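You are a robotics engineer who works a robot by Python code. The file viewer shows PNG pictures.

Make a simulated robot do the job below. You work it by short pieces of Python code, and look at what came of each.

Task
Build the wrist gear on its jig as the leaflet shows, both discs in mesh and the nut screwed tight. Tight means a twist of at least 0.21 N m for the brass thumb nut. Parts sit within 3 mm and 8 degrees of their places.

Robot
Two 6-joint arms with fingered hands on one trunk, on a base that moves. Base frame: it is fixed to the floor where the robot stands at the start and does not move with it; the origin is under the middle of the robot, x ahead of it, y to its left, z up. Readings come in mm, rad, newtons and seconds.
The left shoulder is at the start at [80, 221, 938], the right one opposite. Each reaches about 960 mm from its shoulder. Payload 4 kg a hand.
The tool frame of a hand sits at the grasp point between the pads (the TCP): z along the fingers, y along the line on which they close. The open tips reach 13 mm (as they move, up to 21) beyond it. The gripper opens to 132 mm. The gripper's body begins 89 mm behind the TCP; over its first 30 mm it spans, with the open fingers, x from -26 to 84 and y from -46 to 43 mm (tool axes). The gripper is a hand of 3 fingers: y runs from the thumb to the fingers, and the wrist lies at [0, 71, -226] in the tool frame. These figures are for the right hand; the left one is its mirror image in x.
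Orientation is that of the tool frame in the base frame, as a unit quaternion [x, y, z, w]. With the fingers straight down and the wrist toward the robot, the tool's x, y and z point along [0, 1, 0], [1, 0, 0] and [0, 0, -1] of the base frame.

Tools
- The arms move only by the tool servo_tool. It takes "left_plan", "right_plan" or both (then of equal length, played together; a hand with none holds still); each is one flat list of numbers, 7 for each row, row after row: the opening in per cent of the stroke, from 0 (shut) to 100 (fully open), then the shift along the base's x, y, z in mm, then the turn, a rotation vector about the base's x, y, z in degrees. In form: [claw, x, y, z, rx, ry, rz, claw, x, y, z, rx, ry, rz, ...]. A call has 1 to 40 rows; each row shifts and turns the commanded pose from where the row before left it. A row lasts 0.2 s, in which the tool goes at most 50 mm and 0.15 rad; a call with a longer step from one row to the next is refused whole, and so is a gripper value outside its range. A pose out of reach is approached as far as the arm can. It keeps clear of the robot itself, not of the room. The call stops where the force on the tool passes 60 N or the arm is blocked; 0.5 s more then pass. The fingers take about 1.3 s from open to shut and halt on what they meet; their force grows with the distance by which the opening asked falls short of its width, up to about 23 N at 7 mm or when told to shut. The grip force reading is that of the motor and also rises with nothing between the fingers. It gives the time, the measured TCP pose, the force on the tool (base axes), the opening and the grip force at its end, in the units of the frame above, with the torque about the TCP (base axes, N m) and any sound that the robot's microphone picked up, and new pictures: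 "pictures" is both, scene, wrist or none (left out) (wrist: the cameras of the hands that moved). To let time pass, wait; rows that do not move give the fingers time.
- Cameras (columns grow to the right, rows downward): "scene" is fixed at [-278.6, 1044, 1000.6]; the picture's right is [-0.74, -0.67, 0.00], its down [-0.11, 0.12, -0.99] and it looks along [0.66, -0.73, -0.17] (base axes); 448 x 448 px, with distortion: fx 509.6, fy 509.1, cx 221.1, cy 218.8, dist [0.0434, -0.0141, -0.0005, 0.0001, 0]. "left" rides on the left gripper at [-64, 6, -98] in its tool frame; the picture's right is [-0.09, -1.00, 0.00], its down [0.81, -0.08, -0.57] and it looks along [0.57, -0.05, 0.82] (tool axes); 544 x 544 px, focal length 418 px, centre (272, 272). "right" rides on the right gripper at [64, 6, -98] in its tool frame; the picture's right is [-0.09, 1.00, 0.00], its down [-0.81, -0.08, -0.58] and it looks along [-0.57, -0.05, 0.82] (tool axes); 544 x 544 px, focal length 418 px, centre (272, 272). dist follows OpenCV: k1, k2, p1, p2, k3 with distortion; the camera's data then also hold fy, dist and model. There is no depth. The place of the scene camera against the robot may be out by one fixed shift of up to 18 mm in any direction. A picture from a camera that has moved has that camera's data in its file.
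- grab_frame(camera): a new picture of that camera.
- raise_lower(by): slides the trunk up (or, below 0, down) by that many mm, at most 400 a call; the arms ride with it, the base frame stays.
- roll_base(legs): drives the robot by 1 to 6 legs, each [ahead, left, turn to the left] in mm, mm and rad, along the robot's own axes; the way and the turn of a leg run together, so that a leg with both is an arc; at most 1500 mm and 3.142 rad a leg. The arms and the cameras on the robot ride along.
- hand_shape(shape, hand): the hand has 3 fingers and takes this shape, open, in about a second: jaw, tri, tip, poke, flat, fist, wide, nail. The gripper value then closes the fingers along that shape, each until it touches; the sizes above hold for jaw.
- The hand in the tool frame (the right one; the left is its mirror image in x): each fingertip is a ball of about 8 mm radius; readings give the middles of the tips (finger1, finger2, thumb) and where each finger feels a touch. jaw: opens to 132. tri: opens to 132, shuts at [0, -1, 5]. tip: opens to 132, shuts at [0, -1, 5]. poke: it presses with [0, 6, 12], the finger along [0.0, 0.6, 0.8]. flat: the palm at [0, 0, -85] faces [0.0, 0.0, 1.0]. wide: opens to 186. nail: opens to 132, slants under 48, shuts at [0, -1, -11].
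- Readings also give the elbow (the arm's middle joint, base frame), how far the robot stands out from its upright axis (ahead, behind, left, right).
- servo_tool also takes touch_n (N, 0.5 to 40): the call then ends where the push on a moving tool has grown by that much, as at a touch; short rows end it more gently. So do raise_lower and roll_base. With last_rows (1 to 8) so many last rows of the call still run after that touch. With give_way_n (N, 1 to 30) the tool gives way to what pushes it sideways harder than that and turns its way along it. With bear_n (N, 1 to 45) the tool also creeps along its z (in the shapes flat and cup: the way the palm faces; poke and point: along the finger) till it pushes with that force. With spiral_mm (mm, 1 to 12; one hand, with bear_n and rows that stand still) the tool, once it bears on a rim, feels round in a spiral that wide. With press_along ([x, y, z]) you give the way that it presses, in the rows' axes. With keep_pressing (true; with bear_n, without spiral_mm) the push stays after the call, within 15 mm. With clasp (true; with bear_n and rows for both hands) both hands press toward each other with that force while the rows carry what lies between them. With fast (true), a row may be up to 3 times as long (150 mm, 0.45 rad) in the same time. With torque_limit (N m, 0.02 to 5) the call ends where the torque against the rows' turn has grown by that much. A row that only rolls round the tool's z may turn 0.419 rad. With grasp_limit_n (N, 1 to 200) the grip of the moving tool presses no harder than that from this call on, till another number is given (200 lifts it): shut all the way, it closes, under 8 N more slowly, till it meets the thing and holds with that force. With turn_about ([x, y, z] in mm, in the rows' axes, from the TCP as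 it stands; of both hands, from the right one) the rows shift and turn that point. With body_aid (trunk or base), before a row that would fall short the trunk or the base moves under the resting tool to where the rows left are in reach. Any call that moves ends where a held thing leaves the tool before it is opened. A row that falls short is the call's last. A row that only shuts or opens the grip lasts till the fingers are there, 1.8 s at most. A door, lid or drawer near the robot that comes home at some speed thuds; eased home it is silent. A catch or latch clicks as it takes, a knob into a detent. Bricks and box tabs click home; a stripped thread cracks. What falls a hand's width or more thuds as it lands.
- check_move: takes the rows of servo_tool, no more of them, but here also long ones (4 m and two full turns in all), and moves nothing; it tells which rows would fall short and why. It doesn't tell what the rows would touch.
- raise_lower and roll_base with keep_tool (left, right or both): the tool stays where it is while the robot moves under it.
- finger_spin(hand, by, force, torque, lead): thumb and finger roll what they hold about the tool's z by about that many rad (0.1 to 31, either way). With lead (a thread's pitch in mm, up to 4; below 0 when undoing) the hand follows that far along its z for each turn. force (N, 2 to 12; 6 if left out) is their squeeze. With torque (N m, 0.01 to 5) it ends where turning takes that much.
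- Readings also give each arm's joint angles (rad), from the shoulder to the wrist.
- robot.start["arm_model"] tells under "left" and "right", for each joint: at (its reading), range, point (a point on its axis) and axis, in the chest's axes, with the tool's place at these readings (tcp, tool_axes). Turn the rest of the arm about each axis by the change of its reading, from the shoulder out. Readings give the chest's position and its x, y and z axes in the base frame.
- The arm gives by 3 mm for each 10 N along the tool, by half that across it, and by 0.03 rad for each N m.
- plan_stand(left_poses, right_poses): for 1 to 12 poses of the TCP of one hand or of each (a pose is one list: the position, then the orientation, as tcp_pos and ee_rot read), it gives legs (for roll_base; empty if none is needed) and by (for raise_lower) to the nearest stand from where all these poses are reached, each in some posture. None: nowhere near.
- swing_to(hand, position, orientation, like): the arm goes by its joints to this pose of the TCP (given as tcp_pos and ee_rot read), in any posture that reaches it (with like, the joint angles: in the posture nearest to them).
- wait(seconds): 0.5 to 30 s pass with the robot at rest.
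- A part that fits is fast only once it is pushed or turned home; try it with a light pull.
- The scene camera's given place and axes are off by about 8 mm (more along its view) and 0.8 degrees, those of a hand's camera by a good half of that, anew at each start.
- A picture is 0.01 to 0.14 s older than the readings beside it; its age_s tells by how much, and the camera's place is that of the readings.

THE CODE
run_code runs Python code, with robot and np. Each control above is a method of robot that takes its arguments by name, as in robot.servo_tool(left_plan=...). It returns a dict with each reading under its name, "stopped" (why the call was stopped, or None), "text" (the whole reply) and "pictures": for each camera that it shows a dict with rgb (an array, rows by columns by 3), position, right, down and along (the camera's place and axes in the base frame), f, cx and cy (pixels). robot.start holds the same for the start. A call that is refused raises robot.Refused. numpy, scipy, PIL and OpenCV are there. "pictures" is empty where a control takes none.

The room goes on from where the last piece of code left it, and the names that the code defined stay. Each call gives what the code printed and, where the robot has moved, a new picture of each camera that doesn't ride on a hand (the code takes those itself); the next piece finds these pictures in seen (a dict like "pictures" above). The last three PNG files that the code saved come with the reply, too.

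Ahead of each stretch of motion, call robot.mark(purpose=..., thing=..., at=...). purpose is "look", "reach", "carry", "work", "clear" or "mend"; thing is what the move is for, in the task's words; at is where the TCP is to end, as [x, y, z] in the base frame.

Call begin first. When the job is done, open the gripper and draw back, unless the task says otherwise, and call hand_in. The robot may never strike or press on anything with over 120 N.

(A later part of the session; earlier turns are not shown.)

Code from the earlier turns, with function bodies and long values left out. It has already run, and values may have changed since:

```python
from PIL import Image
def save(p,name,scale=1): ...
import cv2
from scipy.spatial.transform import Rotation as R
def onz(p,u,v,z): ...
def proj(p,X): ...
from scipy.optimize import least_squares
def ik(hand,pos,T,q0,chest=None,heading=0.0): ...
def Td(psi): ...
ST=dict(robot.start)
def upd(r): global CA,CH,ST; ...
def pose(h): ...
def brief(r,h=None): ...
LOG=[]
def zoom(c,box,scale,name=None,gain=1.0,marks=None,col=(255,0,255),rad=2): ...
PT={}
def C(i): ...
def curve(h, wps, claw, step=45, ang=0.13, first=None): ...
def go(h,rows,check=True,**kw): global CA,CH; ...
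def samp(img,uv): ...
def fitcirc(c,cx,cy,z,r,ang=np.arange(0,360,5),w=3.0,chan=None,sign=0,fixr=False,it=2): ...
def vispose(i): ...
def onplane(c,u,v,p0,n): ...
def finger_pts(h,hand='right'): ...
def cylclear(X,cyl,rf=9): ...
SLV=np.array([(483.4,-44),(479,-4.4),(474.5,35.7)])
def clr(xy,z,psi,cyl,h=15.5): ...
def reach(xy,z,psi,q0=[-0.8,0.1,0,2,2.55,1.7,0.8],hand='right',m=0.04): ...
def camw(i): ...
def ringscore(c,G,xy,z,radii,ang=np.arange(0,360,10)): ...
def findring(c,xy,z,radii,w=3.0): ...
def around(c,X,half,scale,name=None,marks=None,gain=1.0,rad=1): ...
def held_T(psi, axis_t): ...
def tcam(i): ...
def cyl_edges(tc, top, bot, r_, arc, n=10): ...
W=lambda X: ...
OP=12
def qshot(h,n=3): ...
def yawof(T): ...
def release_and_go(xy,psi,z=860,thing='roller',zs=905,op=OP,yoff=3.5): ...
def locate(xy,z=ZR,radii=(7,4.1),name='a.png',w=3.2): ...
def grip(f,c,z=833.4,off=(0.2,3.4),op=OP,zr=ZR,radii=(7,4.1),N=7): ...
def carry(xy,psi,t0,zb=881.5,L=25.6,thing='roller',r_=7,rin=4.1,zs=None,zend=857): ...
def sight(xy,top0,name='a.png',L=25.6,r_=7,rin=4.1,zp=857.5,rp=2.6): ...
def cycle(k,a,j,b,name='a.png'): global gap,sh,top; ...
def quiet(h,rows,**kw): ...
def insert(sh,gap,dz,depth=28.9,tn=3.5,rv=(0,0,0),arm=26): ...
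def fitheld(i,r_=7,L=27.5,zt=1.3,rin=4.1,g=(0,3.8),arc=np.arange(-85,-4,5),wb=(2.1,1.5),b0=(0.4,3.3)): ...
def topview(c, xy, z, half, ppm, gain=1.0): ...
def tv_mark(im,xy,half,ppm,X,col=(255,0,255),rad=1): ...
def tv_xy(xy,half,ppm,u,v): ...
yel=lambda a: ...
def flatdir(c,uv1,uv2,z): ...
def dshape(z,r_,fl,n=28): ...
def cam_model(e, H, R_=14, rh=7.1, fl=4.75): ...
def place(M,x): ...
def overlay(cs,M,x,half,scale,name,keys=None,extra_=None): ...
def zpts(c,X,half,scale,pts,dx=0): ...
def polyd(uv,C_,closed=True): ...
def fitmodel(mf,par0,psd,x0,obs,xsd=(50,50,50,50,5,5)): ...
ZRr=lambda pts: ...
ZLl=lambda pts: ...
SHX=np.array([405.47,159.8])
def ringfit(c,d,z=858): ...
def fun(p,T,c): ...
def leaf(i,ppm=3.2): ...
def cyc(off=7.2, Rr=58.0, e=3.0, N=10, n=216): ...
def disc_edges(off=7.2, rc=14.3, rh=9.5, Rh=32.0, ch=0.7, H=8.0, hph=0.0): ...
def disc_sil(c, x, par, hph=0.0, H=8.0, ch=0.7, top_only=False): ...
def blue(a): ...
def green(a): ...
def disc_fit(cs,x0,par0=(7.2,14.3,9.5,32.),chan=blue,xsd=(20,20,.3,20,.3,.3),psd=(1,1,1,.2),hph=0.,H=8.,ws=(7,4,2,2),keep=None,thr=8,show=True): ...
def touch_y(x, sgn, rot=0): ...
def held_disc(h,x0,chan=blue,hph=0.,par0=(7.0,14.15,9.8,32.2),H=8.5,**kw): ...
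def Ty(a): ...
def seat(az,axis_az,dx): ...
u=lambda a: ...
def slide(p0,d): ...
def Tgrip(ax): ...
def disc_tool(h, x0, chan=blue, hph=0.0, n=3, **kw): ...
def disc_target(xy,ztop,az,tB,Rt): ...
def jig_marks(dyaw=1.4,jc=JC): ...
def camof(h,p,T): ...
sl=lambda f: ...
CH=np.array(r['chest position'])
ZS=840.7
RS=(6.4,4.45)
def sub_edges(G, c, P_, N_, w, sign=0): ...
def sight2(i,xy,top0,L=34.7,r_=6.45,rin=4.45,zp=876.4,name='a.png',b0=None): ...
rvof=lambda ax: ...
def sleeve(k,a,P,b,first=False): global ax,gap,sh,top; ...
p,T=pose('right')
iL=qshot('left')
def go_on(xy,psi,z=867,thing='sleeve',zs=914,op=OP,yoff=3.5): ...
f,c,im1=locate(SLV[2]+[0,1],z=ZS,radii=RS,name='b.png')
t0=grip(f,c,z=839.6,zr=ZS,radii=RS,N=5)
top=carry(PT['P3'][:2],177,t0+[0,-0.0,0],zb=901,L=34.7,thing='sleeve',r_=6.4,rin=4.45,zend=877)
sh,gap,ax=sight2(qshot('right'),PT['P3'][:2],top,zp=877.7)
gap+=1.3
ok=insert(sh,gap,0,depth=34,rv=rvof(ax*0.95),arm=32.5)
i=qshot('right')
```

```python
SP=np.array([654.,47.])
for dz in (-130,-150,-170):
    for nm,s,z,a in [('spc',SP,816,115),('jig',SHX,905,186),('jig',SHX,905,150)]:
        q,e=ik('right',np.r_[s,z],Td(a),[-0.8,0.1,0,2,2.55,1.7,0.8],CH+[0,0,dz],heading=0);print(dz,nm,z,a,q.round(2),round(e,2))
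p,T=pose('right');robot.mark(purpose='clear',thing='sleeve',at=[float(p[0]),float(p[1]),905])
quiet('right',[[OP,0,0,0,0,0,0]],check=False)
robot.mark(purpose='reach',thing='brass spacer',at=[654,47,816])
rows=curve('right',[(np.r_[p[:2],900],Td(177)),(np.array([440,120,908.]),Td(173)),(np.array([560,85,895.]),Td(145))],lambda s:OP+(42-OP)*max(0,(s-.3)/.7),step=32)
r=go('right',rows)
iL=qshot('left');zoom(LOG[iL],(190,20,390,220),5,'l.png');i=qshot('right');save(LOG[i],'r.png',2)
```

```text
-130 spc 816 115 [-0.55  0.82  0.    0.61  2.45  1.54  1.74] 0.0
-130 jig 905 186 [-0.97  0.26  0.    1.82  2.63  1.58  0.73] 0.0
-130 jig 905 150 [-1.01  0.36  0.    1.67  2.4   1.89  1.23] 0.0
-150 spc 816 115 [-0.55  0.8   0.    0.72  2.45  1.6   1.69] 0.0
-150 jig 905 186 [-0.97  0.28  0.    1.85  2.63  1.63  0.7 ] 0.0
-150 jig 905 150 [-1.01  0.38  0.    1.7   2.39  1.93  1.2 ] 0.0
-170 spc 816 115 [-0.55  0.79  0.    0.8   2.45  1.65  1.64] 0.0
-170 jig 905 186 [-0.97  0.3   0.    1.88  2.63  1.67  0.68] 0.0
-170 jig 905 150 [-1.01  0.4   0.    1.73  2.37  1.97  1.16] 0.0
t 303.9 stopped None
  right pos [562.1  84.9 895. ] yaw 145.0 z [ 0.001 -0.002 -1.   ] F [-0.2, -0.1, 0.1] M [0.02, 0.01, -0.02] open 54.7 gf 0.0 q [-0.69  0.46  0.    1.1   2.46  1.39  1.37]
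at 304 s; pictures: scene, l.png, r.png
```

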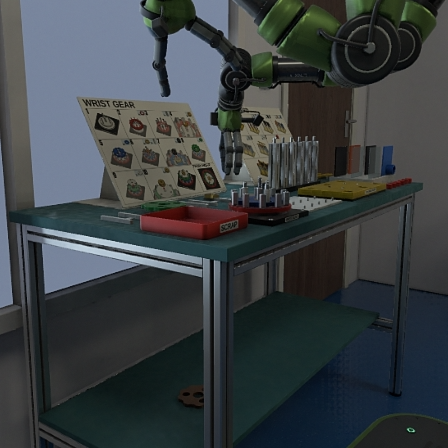

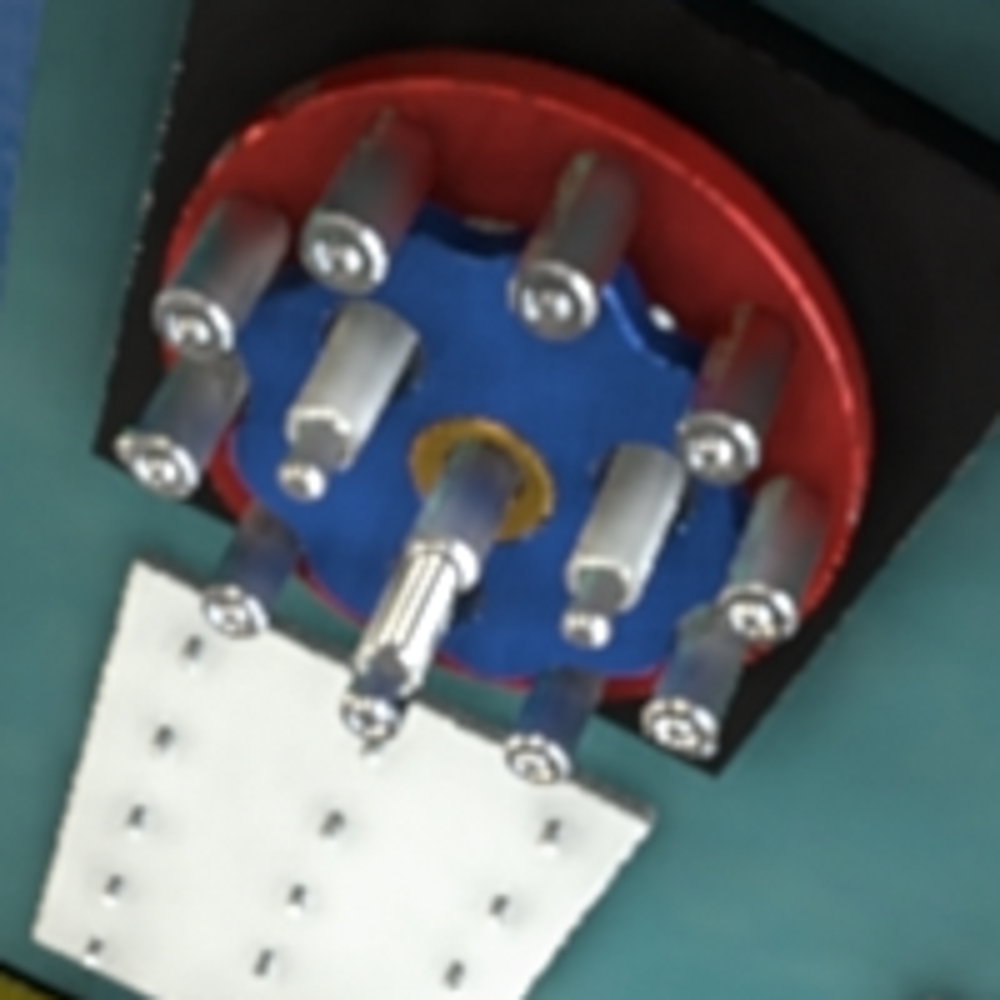

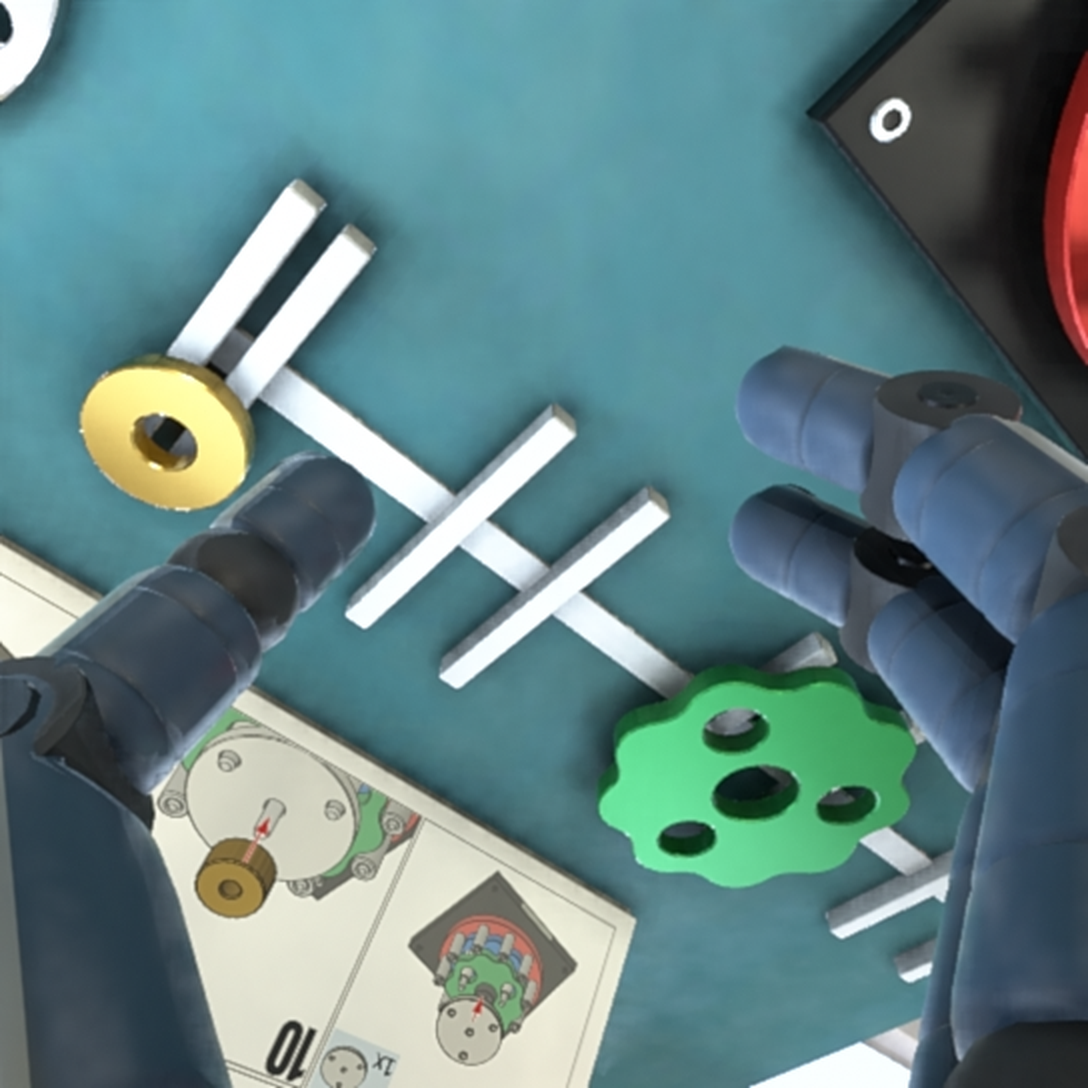

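```python
c=camw(len(LOG)-1);iA=len(LOG)-1
for z in (815,816,817,818):
    print(z,fitcirc(c,*onz(c,83,219,z)[:2],z,19.5,chan=yel,w=2.5,ang=np.arange(-100,60,5)),fitcirc(camw(111),657,47,z,19.5,chan=yel,w=2.5,ang=np.arange(-100,80,5)))
r=upd(robot.raise_lower(by=-130,keep_tool='right'));CH=np.array(r['chest position']);CA=np.array(r['chest axes']).T;brief(r,'left');brief(r,'right')
T1=Td(113);p1=np.r_[SP,852]
r=go('right',curve('right',[(np.array([625,60,875.]),Td(122)),(p1,T1)],42,step=30))
iB=qshot('right');save(LOG[iB],'r.png',2);iL=qshot('left');save(LOG[iL],'l.png',2)
```

```text
815 (array([655.28965133,  48.05342805,  19.95631507]), 0.08869743966514321) (array([656.46745748,  45.58367519,  20.10877089]), 0.19378792481138518)
816 (array([654.33358867,  48.09211072,  20.00078223]), 0.15296030764164215) (array([655.83943505,  45.71350326,  19.33224348]), 0.24382325822198325)
817 (array([653.89089658,  47.82397883,  19.60707532]), 0.0946310033561204) (array([653.74337184,  46.72866559,  19.59409095]), 0.22116809993748632)
818 (array([652.94800776,  47.92773338,  19.75206839]), 0.1349135945671378) (array([654.48926963,  46.97999978,  18.41125217]), 0.20783168912856453)
t 306.5 stopped None
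  left pos [393.9 355.8 955. ] yaw 199.7 z [-0.076 -0.556 -0.828] F [0.7, 0.4, 0.6] M [0.01, 0.05, 0.01] open 131.4 gf 0.1 q [ 0.73  0.07  0.    2.17  0.57 -1.9  -2.99]
t 306.5 stopped None
  right pos [562.1  85.3 894.9] yaw 145.0 z [ 0.001 -0.002 -1.   ] F [-0.2, 0.5, -1.1] M [0.0, -0.02, 0.0] open 55.1 gf 0.1 q [-0.69  0.49  0.    1.44  2.46  1.67  1.14]
t 308.2 stopped None
  right pos [652.2  46.  852.6] yaw 113.0 z [ 0.002  0.002 -1.   ] F [0.9, 0.3, -0.1] M [-0.04, 0.03, 0.0] open 55.1 gf 0.0 q [-0.55  0.78  0.    0.8   2.45  1.67  1.68]
at 308 s; pictures: scene, r.png, l.png
```

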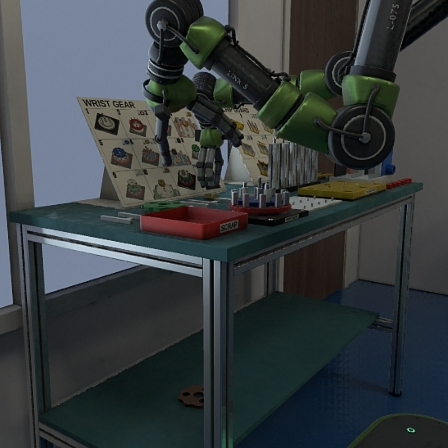

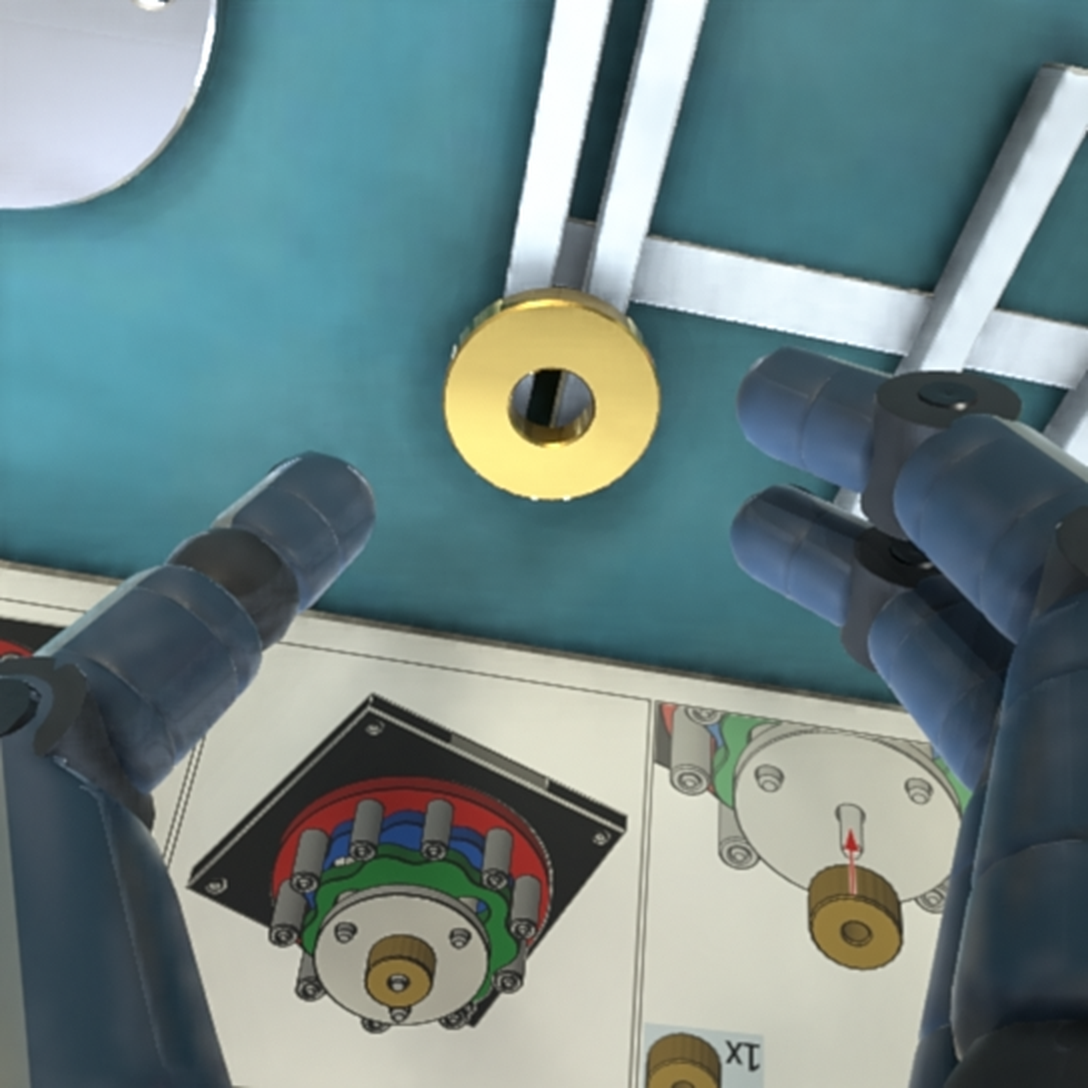

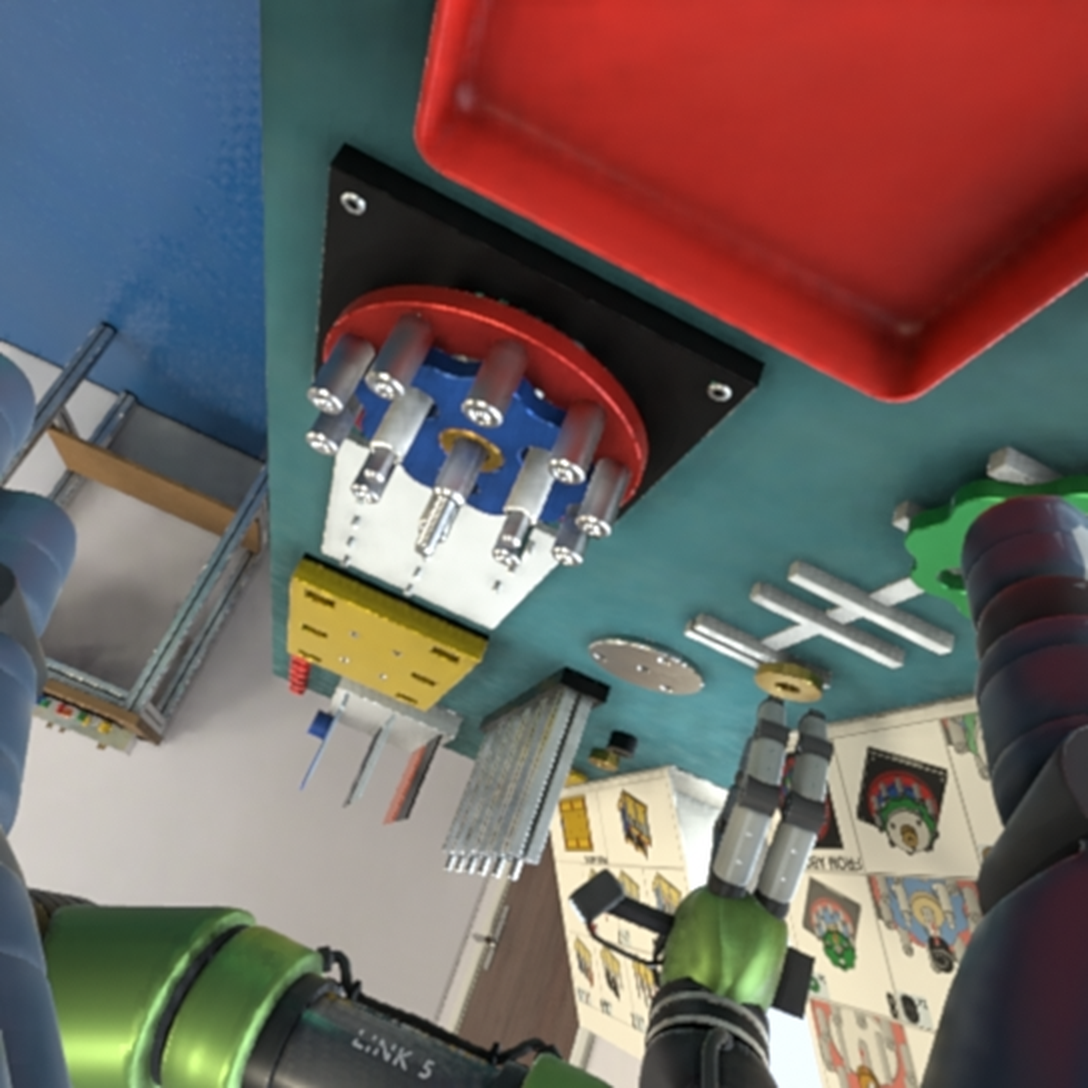

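```python
def ring_e(r,c=(0,0),out=True,st=6):
    a=np.radians(np.arange(0,360,st));uu=np.stack([np.cos(a),np.sin(a)],1);return (np.array(c)+uu*r,uu if out else -uu)
def sil(c,E,x,H,ch=0.5,mode=None):
    Rm=R.from_euler('zyx',x[3:6],degrees=True).as_matrix();cam=Rm.T@(np.array(c['position'])-x[:3]);P_=[];N_=[];K=[]
    for nm,xy,nn in E:
        f=((cam[:2]-xy)*nn).sum(1)/cam[2];z=np.where(f>0,-H+ch,-ch)
        if nm.endswith('top'): z=0*z-ch
        P_.append(np.c_[xy,z]);N_.append(np.c_[nn,0*z]);K+=[(nm,ff) for ff in f]
    return np.concatenate(P_)@Rm.T+x[:3],np.concatenate(N_)@Rm.T,K
def part_fit(cs,ef,x0,par0,psd,xsd=(20,20,3,.01,.3,.3),chan=None,ws=(6,3,2),thr=8,keep=None,sign=-1,show=True,ch=0.5):
    # par: the model's numbers, the last one its thickness
    y=np.r_[x0,par0].astype(float);y0=y.copy();sd=np.r_[xsd,psd];S=lambda c,y:sil(c,ef(*y[6:-1]),y[:6],y[-1],ch)
    for w in ws:
        obs=[]
        for c in cs:
            G=c['rgb'].astype(np.float32);G=G if chan is None else chan(G).astype(np.float32);G=cv2.GaussianBlur(G,(0,0),0.5)
            P_,N_,K=S(c,y);uv=proj(c,P_);t=proj(c,P_+0.3*np.cross(N_,R.from_euler('zyx',y[3:6],degrees=True).apply([0,0,1.])))-uv
            n=np.c_[t[:,1],-t[:,0]];n/=np.linalg.norm(n,axis=1)[:,None];n*=np.sign(((proj(c,P_+0.3*N_)-uv)*n).sum(1))[:,None]
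            s=np.arange(-w,w+.01,.25);pr=samp(G,uv[:,None]+s[None,:,None]*n[:,None]);g=np.gradient(pr,axis=1)*4
            g=np.linalg.norm(g,axis=2) if g.ndim==3 else (abs(g) if sign==0 else sign*g);j=g.argmax(1)
            ok=(g.max(1)>thr)&(j>0)&(j<len(s)-1)&(uv>3).all(1)&(uv<541).all(1)&np.array([abs(k[1])>0.03 for k in K])
            if keep is not None: ok&=keep(c,P_,K)
            obs.append((c,ok,uv+s[j][:,None]*n,n))
        f=lambda y:np.concatenate([((proj(c,S(c,y)[0])-q)*n).sum(1)[ok]*2 for c,ok,q,n in obs]+[(y-y0)/sd])
        s_=least_squares(f,y,loss='cauchy');y=s_.x
    e=np.sqrt(np.diag(np.linalg.inv(s_.jac.T@s_.jac)))
    if show: print('pose',np.array2string(y[:6],precision=2,suppress_small=True),'sd',e[:6].round(2),'\npar',y[6:].round(2),'n',[int(o[1].sum()) for o in obs],'med px %.2f'%(np.median(abs(s_.fun))/2))
    return y,[proj(c,S(c,y)[0]) for c in cs]
np.set_printoptions(suppress=True)
spc_e=lambda ro,ri:[('rim',*ring_e(ro)),('h',*ring_e(ri,out=False,st=12))]
cA,cB=camw(iA),camw(iB)
y,mk=part_fit([cA,cB],spc_e,[654,47.5,816.5,0,0,0],(19.8,7.3,7),(1,1,2),chan=yel)
y1,mk1=part_fit([cB],spc_e,y[:6],y[6:],(.02,.3,1),chan=yel)
Image.fromarray(np.concatenate([around(cA,y[:3],65,5,None,mk[0]),around(cB,y[:3],65,5,None,mk1[0])],1)).save('a.png')
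print('in tool',cB['Tm'].T@(y1[:3]-cB['p']),ST['right_fingertips'])
Image.fromarray(topview(cB,(650,50),809,50,8)).save('b.png')
```

```text
pose [653.23  47.68 818.38   0.     0.18  -3.06] sd [0.27 0.11 0.47 0.01 0.44 0.68] 
par [19.21  7.54  8.71] n [83, 71] med px 0.60
pose [650.77  46.1  822.43   0.     0.19  -0.79] sd [0.24 0.1  0.4  0.01 0.28 0.61] 
par [19.21  7.62  1.92] n [84] med px 0.31
in tool [ 1.08733654  0.33218046 30.29009248] [[11.9, 35.2, 4.7], [-11.7, 35.2, 4.8], [0.0, -37.2, 4.3]]
at 308 s; pictures: a.png, b.png
```

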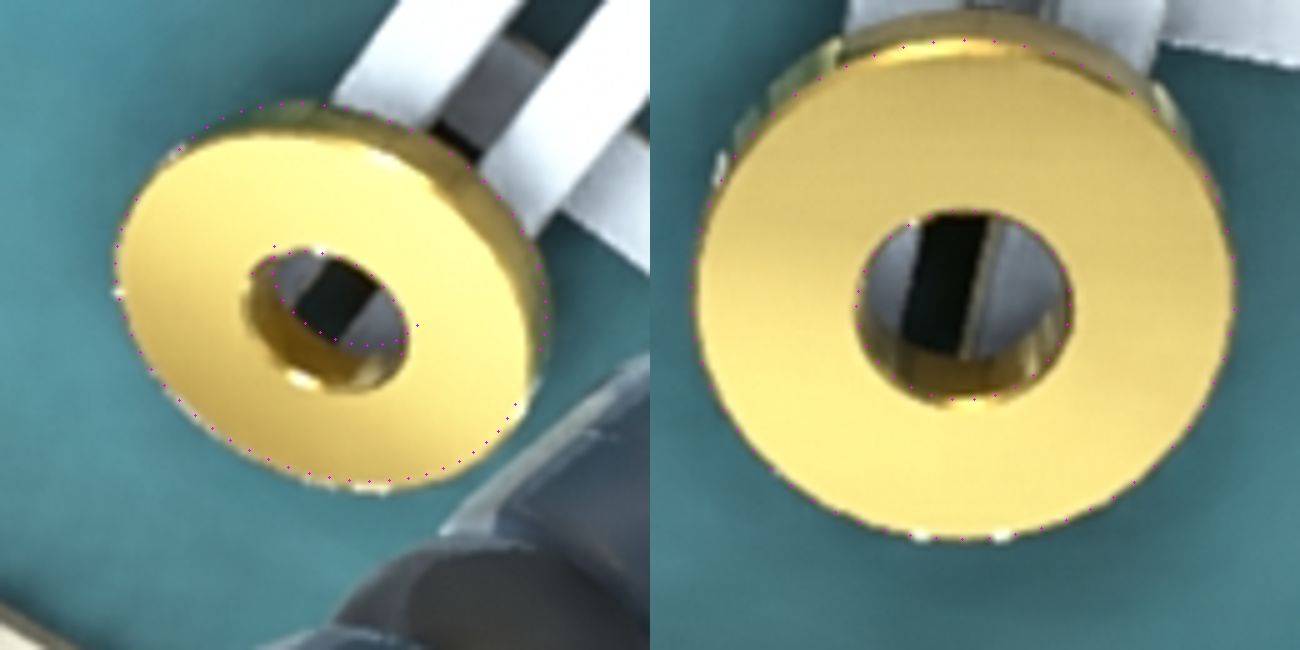

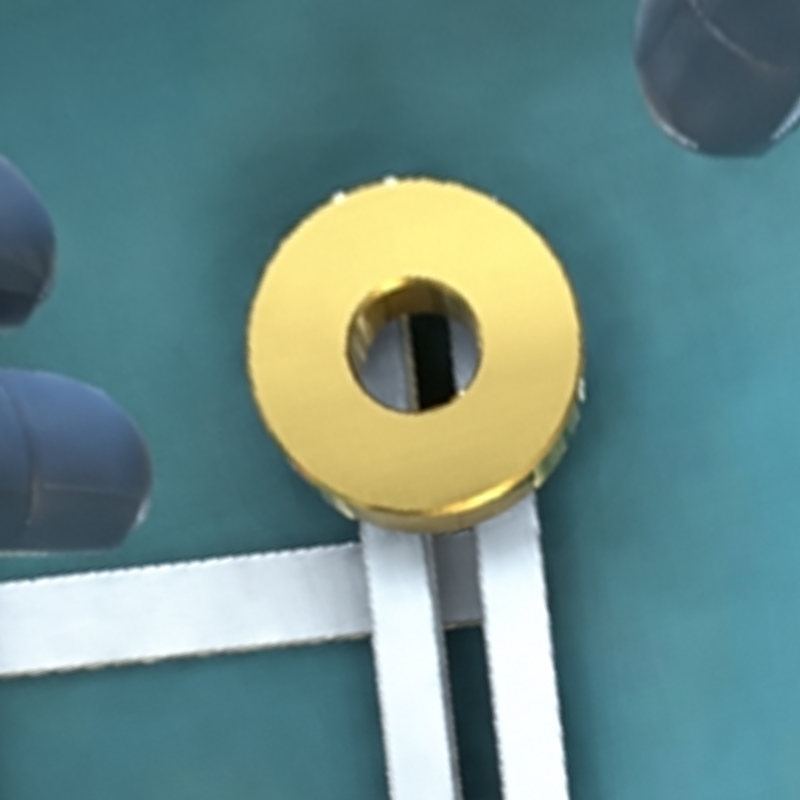

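```python
spc_t=lambda ro,ri:[('rimtop',*ring_e(ro)),('htop',*ring_e(ri,out=False,st=12))]
lum=lambda a:a[...,0]*0.6+a[...,1]*0.4-0.5*a[...,2]
y,mk=part_fit([cA,cB],spc_t,[654,46.7,816,0,0,0],(19.8,7.7,7),(1,1,.01),chan=lum,ch=0.2)
y1,mk1=part_fit([cB],spc_t,y[:6],y[6:],(.3,.3,.01),xsd=(20,20,.01,.01,.3,.3),chan=lum,ch=0.2)
ySP=y1;d=y1[:3]+[0,0,1.3]-cB['Tm']@[0,0.45,0]-cB['p'];print(d)
r=go('right',[[42,d[0],d[1],-10,0,0,0],[42,0,0,d[2]+10+12,0,0,0]],check=False)
r=go('right',[[42,0,0,-4,0,0,0]]*3,check=False,touch_n=3.5)
c=camw(qshot('right'));y2,mk=part_fit([c],spc_t,y1[:6],y1[6:],(.01,.3,.01),xsd=(20,20,20,.01,.3,.3),chan=lum,ch=0.2)
print('in tool',c['Tm'].T@(y2[:3]-c['p']));zoom(c,(120,130,430,400),3.5,'a.png',marks=mk[0],rad=1)
```

```text
pose [653.23  47.09 817.09  -0.     0.1   -0.14] sd [0.19 0.07 0.34 0.01 0.29 0.32] 
par [19.6   7.99  7.  ] n [69, 76] med px 0.37
pose [653.13  47.   817.09   0.     0.09  -0.12] sd [0.07 0.06 0.01 0.01 0.28 0.28] 
par [19.65  8.04  7.  ] n [79] med px 0.26
[  1.43412093   0.42974109 -34.32856855]
t 309.1 stopped None
  right pos [652.7  46.5 829.3] yaw 113.0 z [-0.     0.002 -1.   ] F [-0.5, -0.3, -0.8] M [0.02, 0.01, 0.01] open 55.1 gf 0.1 q [-0.55  0.81  0.    0.68  2.45  1.6   1.74]
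t 310.1 stopped None
  right pos [655.4  47.6 818.2] yaw 113.0 z [-0.     0.002 -1.   ] F [-0.2, -1.1, 0.2] M [-0.04, 0.03, -0.01] open 55.1 gf 0.1 q [-0.55  0.83  0.    0.62  2.45  1.56  1.77]
pose [654.2   47.33 816.92  -0.    -0.     0.05] sd [0.12 0.06 0.21 0.01 0.26 0.3 ] 
par [19.65  8.1   7.  ] n [79] med px 0.20
in tool [0.28995198 0.03081532 1.32721662]
at 310 s; pictures: scene, a.png
```

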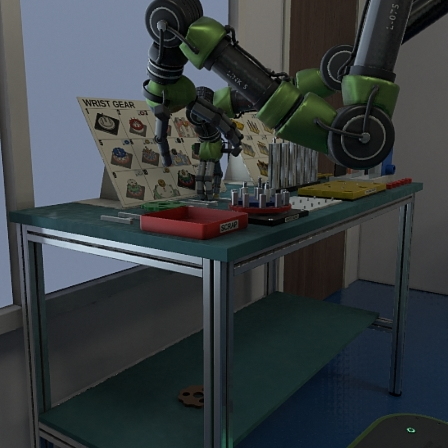

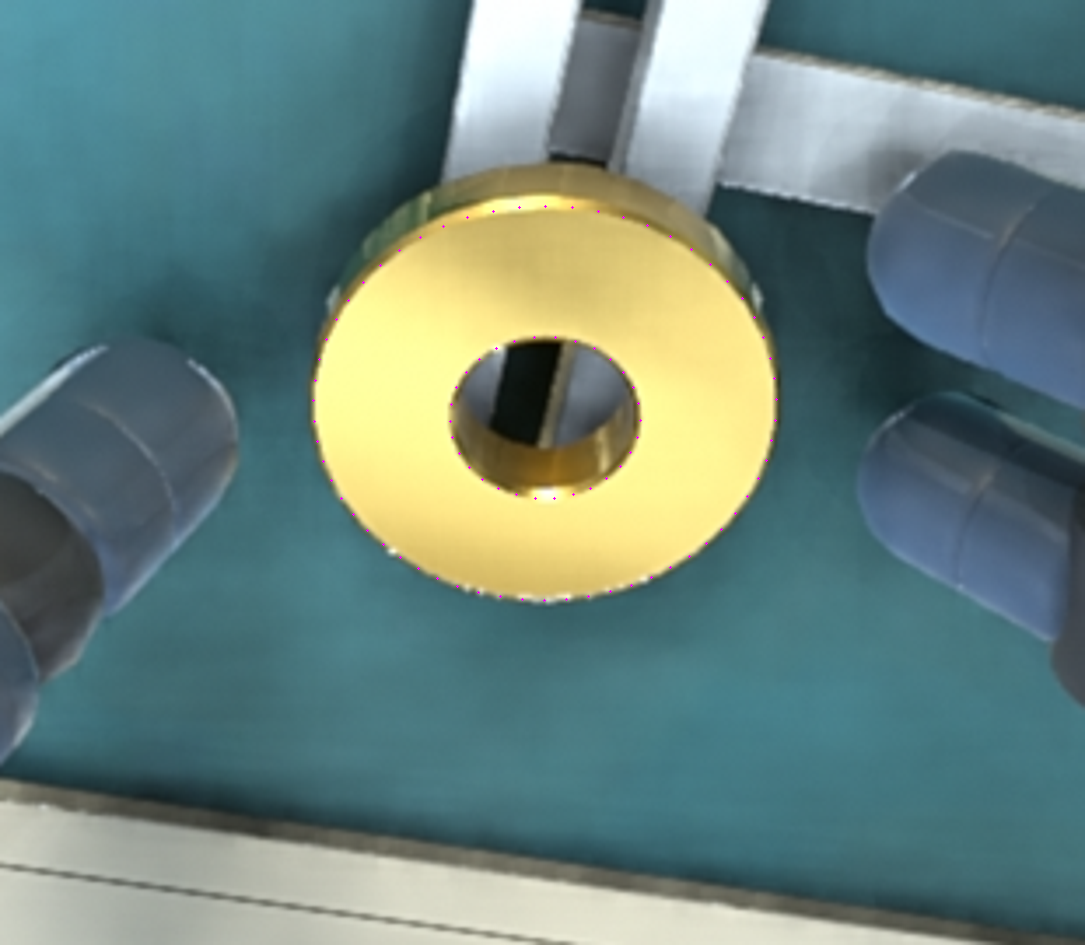

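```python
r=go('right',[[0,0,0,0,0,0,0]],check=False,grasp_limit_n=8);print(r['right_fingertips'])
robot.mark(purpose='carry',thing='brass spacer',at=[405.4,159.8,884])
r=go('right',[[0,0,0,8,0,0,0],[0,-4,2,12,0,0,0]],check=False)
def spc_tool(t0):
    i=qshot('right');c=camw(i);x=np.r_[c['p']+c['Tm']@t0,0,0,0]
    y,mk=part_fit([c],spc_t,x,(19.65,8.07,7),(.01,.05,.01),xsd=(20,20,20,.01,5,5),chan=lum,ch=0.2,ws=(5,3,2))
    t=c['Tm'].T@(y[:3]-c['p']);n=R.from_euler('zyx',y[3:6],degrees=True).apply([0,0,1.]);print('in tool',t.round(2),'normal',n.round(3));return i,c,y,t,c['Tm'].T@n,mk[0]
i,c,y,tS,nS,mk=spc_tool(np.array([0.3,0.4,1.4]));zoom(c,(120,130,430,400),3.5,'a.png',marks=mk,rad=1)
```

```text
t 311.9 stopped None
  right pos [655.3  47.3 817.9] yaw 113.0 z [-0.     0.002 -1.   ] F [-0.4, 0.4, -0.1] M [0.01, 0.02, -0.02] open 33.6 gf 6.2 q [-0.55  0.83  0.    0.62  2.45  1.56  1.77]
   ['left_mean force: [0.0, -0.02, -0.03]', 'right_mean force: [0.05, -0.16, 0.2]', 'right_touch: [[8.6, 21.3, 5.4], [-8.4, 19.5, 4.9], [0.2, -18.4, 4.2]]']
[[12.2, 25.1, 5.1], [-11.7, 25.4, 4.7], [0.3, -25.7, 3.5]]
t 313.0 stopped None
  right pos [650.5  49.2 837.6] yaw 113.0 z [-0.     0.002 -1.   ] F [0.0, -0.4, -0.5] M [0.01, -0.04, 0.01] open 33.6 gf 7.8 q [-0.55  0.79  0.    0.74  2.45  1.64  1.71]
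   ['right_touch: [[8.8, 20.3, 5.1], [-9.0, 19.4, 5.0], [0.0, -18.1, 3.4]]']
pose [649.71  51.02 836.02   0.    -0.88  -0.74] sd [0.16 0.07 0.31 0.01 0.45 0.4 ] 
par [19.65  8.12  7.  ] n [80] med px 0.22
in tool [-0.03  2.29  1.2 ] normal [-0.015  0.013  1.   ]
at 313 s; pictures: scene, a.png
```

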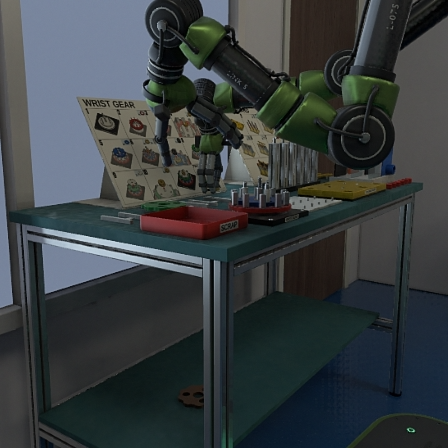

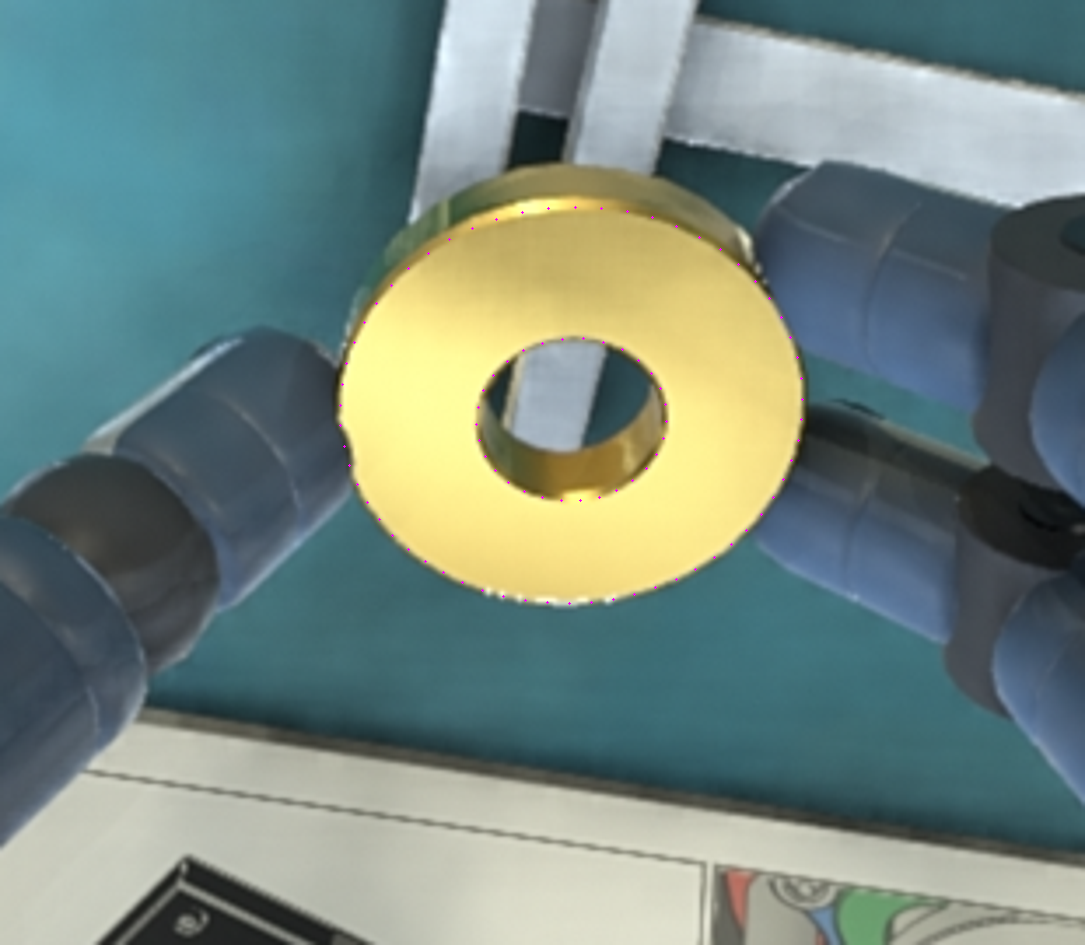

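```python
TJ=held_T(156.3,-nS*0.6+np.array([0,0,.4]));pj=np.r_[SHX,900.5]-TJ@tS;print(pj,TJ[:,2])
rows=curve('right',[(np.array([590,78,858.]),Td(123)),(np.array([510,113,888.]),Td(139)),(np.array([450,140,903.]),Td(151)),(pj,TJ)],0,step=20)
r=go('right',rows)
i,c,y,tS,nS,mk=spc_tool(tS)
zoom(c,(90,40,460,400),3,'a.png',marks=np.r_[mk,proj(c,jig_marks())],rad=1);iL=qshot('left');zoom(LOG[iL],(140,170,320,350),5,'l.png')
```

```text
[407.57448009 158.85370403 901.6704311 ] [-0.01292673  0.0000653  -0.99991644]
t 316.4 stopped None
  right pos [407.5 158.5 901.4] yaw 156.6 z [-0.012 -0.003 -1.   ] F [-0.1, 0.5, -0.8] M [0.03, -0.02, 0.02] open 33.9 gf 7.6 q [-1.    0.34  0.    1.69  2.44  1.83  1.15]
   ['right_touch: [[8.7, 19.8, 5.0], [-9.1, 18.9, 4.9], [-0.2, -18.4, 4.6]]']
pose [405.7  158.73 900.79   0.     0.29   2.1 ] sd [0.1  0.22 0.42 0.01 0.54 0.59] 
par [19.65  7.92  7.  ] n [80] med px 0.49
in tool [0.41 1.85 0.85] normal [ 0.005 -0.037  0.999]
at 316 s; pictures: scene, a.png, l.png
```

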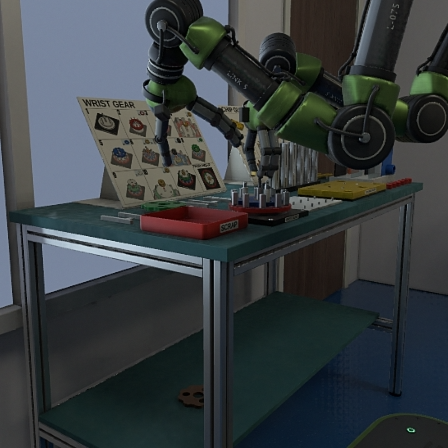

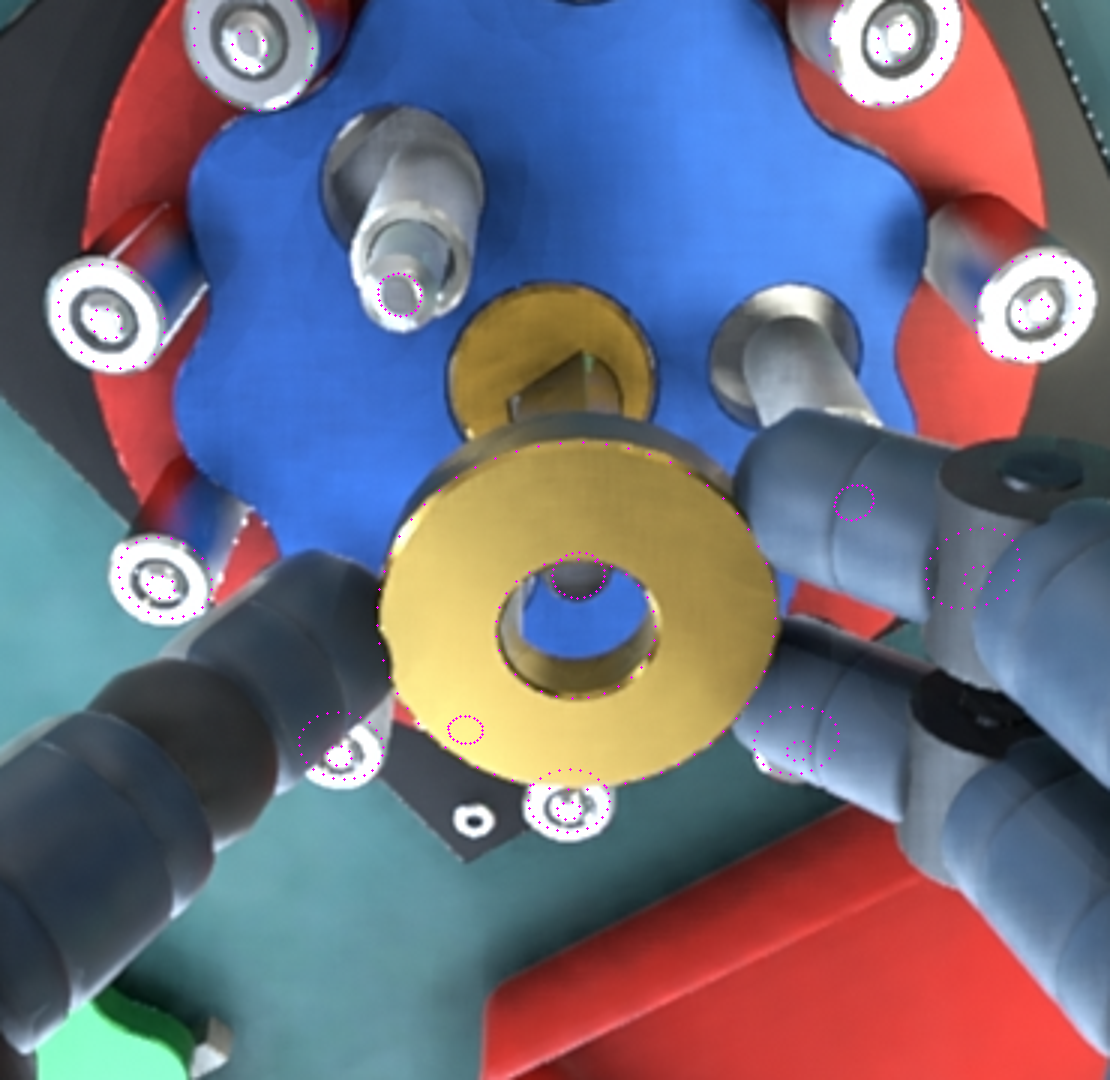

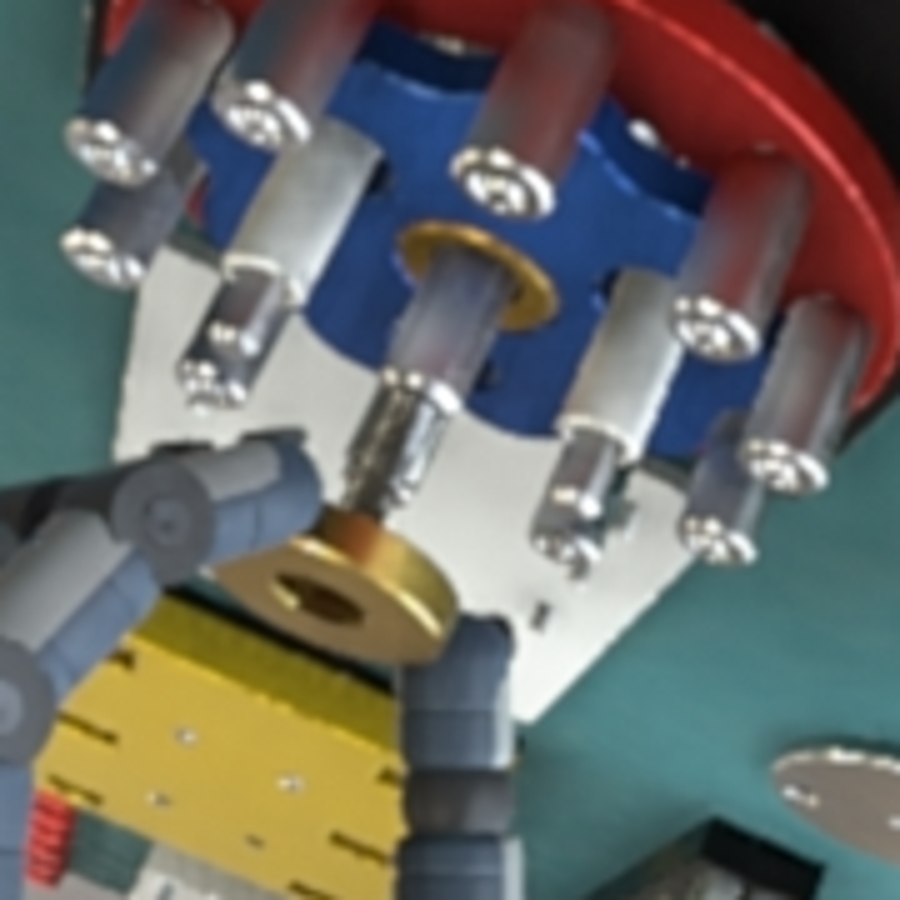

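```python
r=go('right',[[0,-0.1,0.6,-4,0,0,0]]+[[0,0,0,-3.7,0,0,0]]*4,check=False,touch_n=3.5)
i,c,y,tS,nS,mk=spc_tool(np.array([0.1,2.0,1.2]))
y,mk=part_fit([c],spc_t,np.r_[c['p']+c['Tm']@[0.1,2.0,1.3],0,0,0],(19.65,8.07,7),(.01,.05,.01),xsd=(20,20,.3,.01,.5,.5),chan=lum,ch=0.2,ws=(4,2),keep=lambda c,P_,K:np.array([k[0]=='rimtop' for k in K]))
for nm,xy_,z,rr in [('SH',SHX,887.9,(2.9,)),('P3',PT['P3'][:2],876.4,(2.0,))]:
    f,s=findring(c,xy_,z,rr,w=1.5);print(nm,(f-xy_).round(2),round(s,1))
zoom(c,(130,60,430,380),3.5,'a.png',marks=np.r_[mk[0],proj(c,jig_marks())],rad=1);iL=qshot('left');zoom(LOG[iL],(140,170,320,350),5,'l.png')
```

```text
t 317.9 stopped None
  right pos [407.  160.6 883. ] yaw 156.6 z [-0.013 -0.002 -1.   ] F [0.1, 0.5, -0.2] M [-0.01, -0.04, -0.05] open 33.9 gf 7.9 q [-1.    0.32  0.    1.66  2.44  1.79  1.18]
   ['right_touch: [[8.9, 20.0, 5.4], [-9.4, 19.2, 5.4], [0.3, -17.5, 4.6]]']
pose [405.07 161.01 882.07  -0.    -0.47   0.06] sd [0.09 0.18 0.33 0.01 0.49 0.5 ] 
par [19.65  8.13  7.  ] n [75] med px 0.31
in tool [0.18 2.14 0.84] normal [-0.008 -0.001  1.   ]
pose [405.   160.62 881.83   0.    -0.58   2.34] sd [0.12 0.17 0.33 0.01 0.65 0.5 ] 
par [19.65  8.07  7.  ] n [55] med px 0.35
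SH [0.6 1.3] 16.4
P3 [0.5 0.9] 13.2
at 318 s; pictures: scene, a.png, l.png
```

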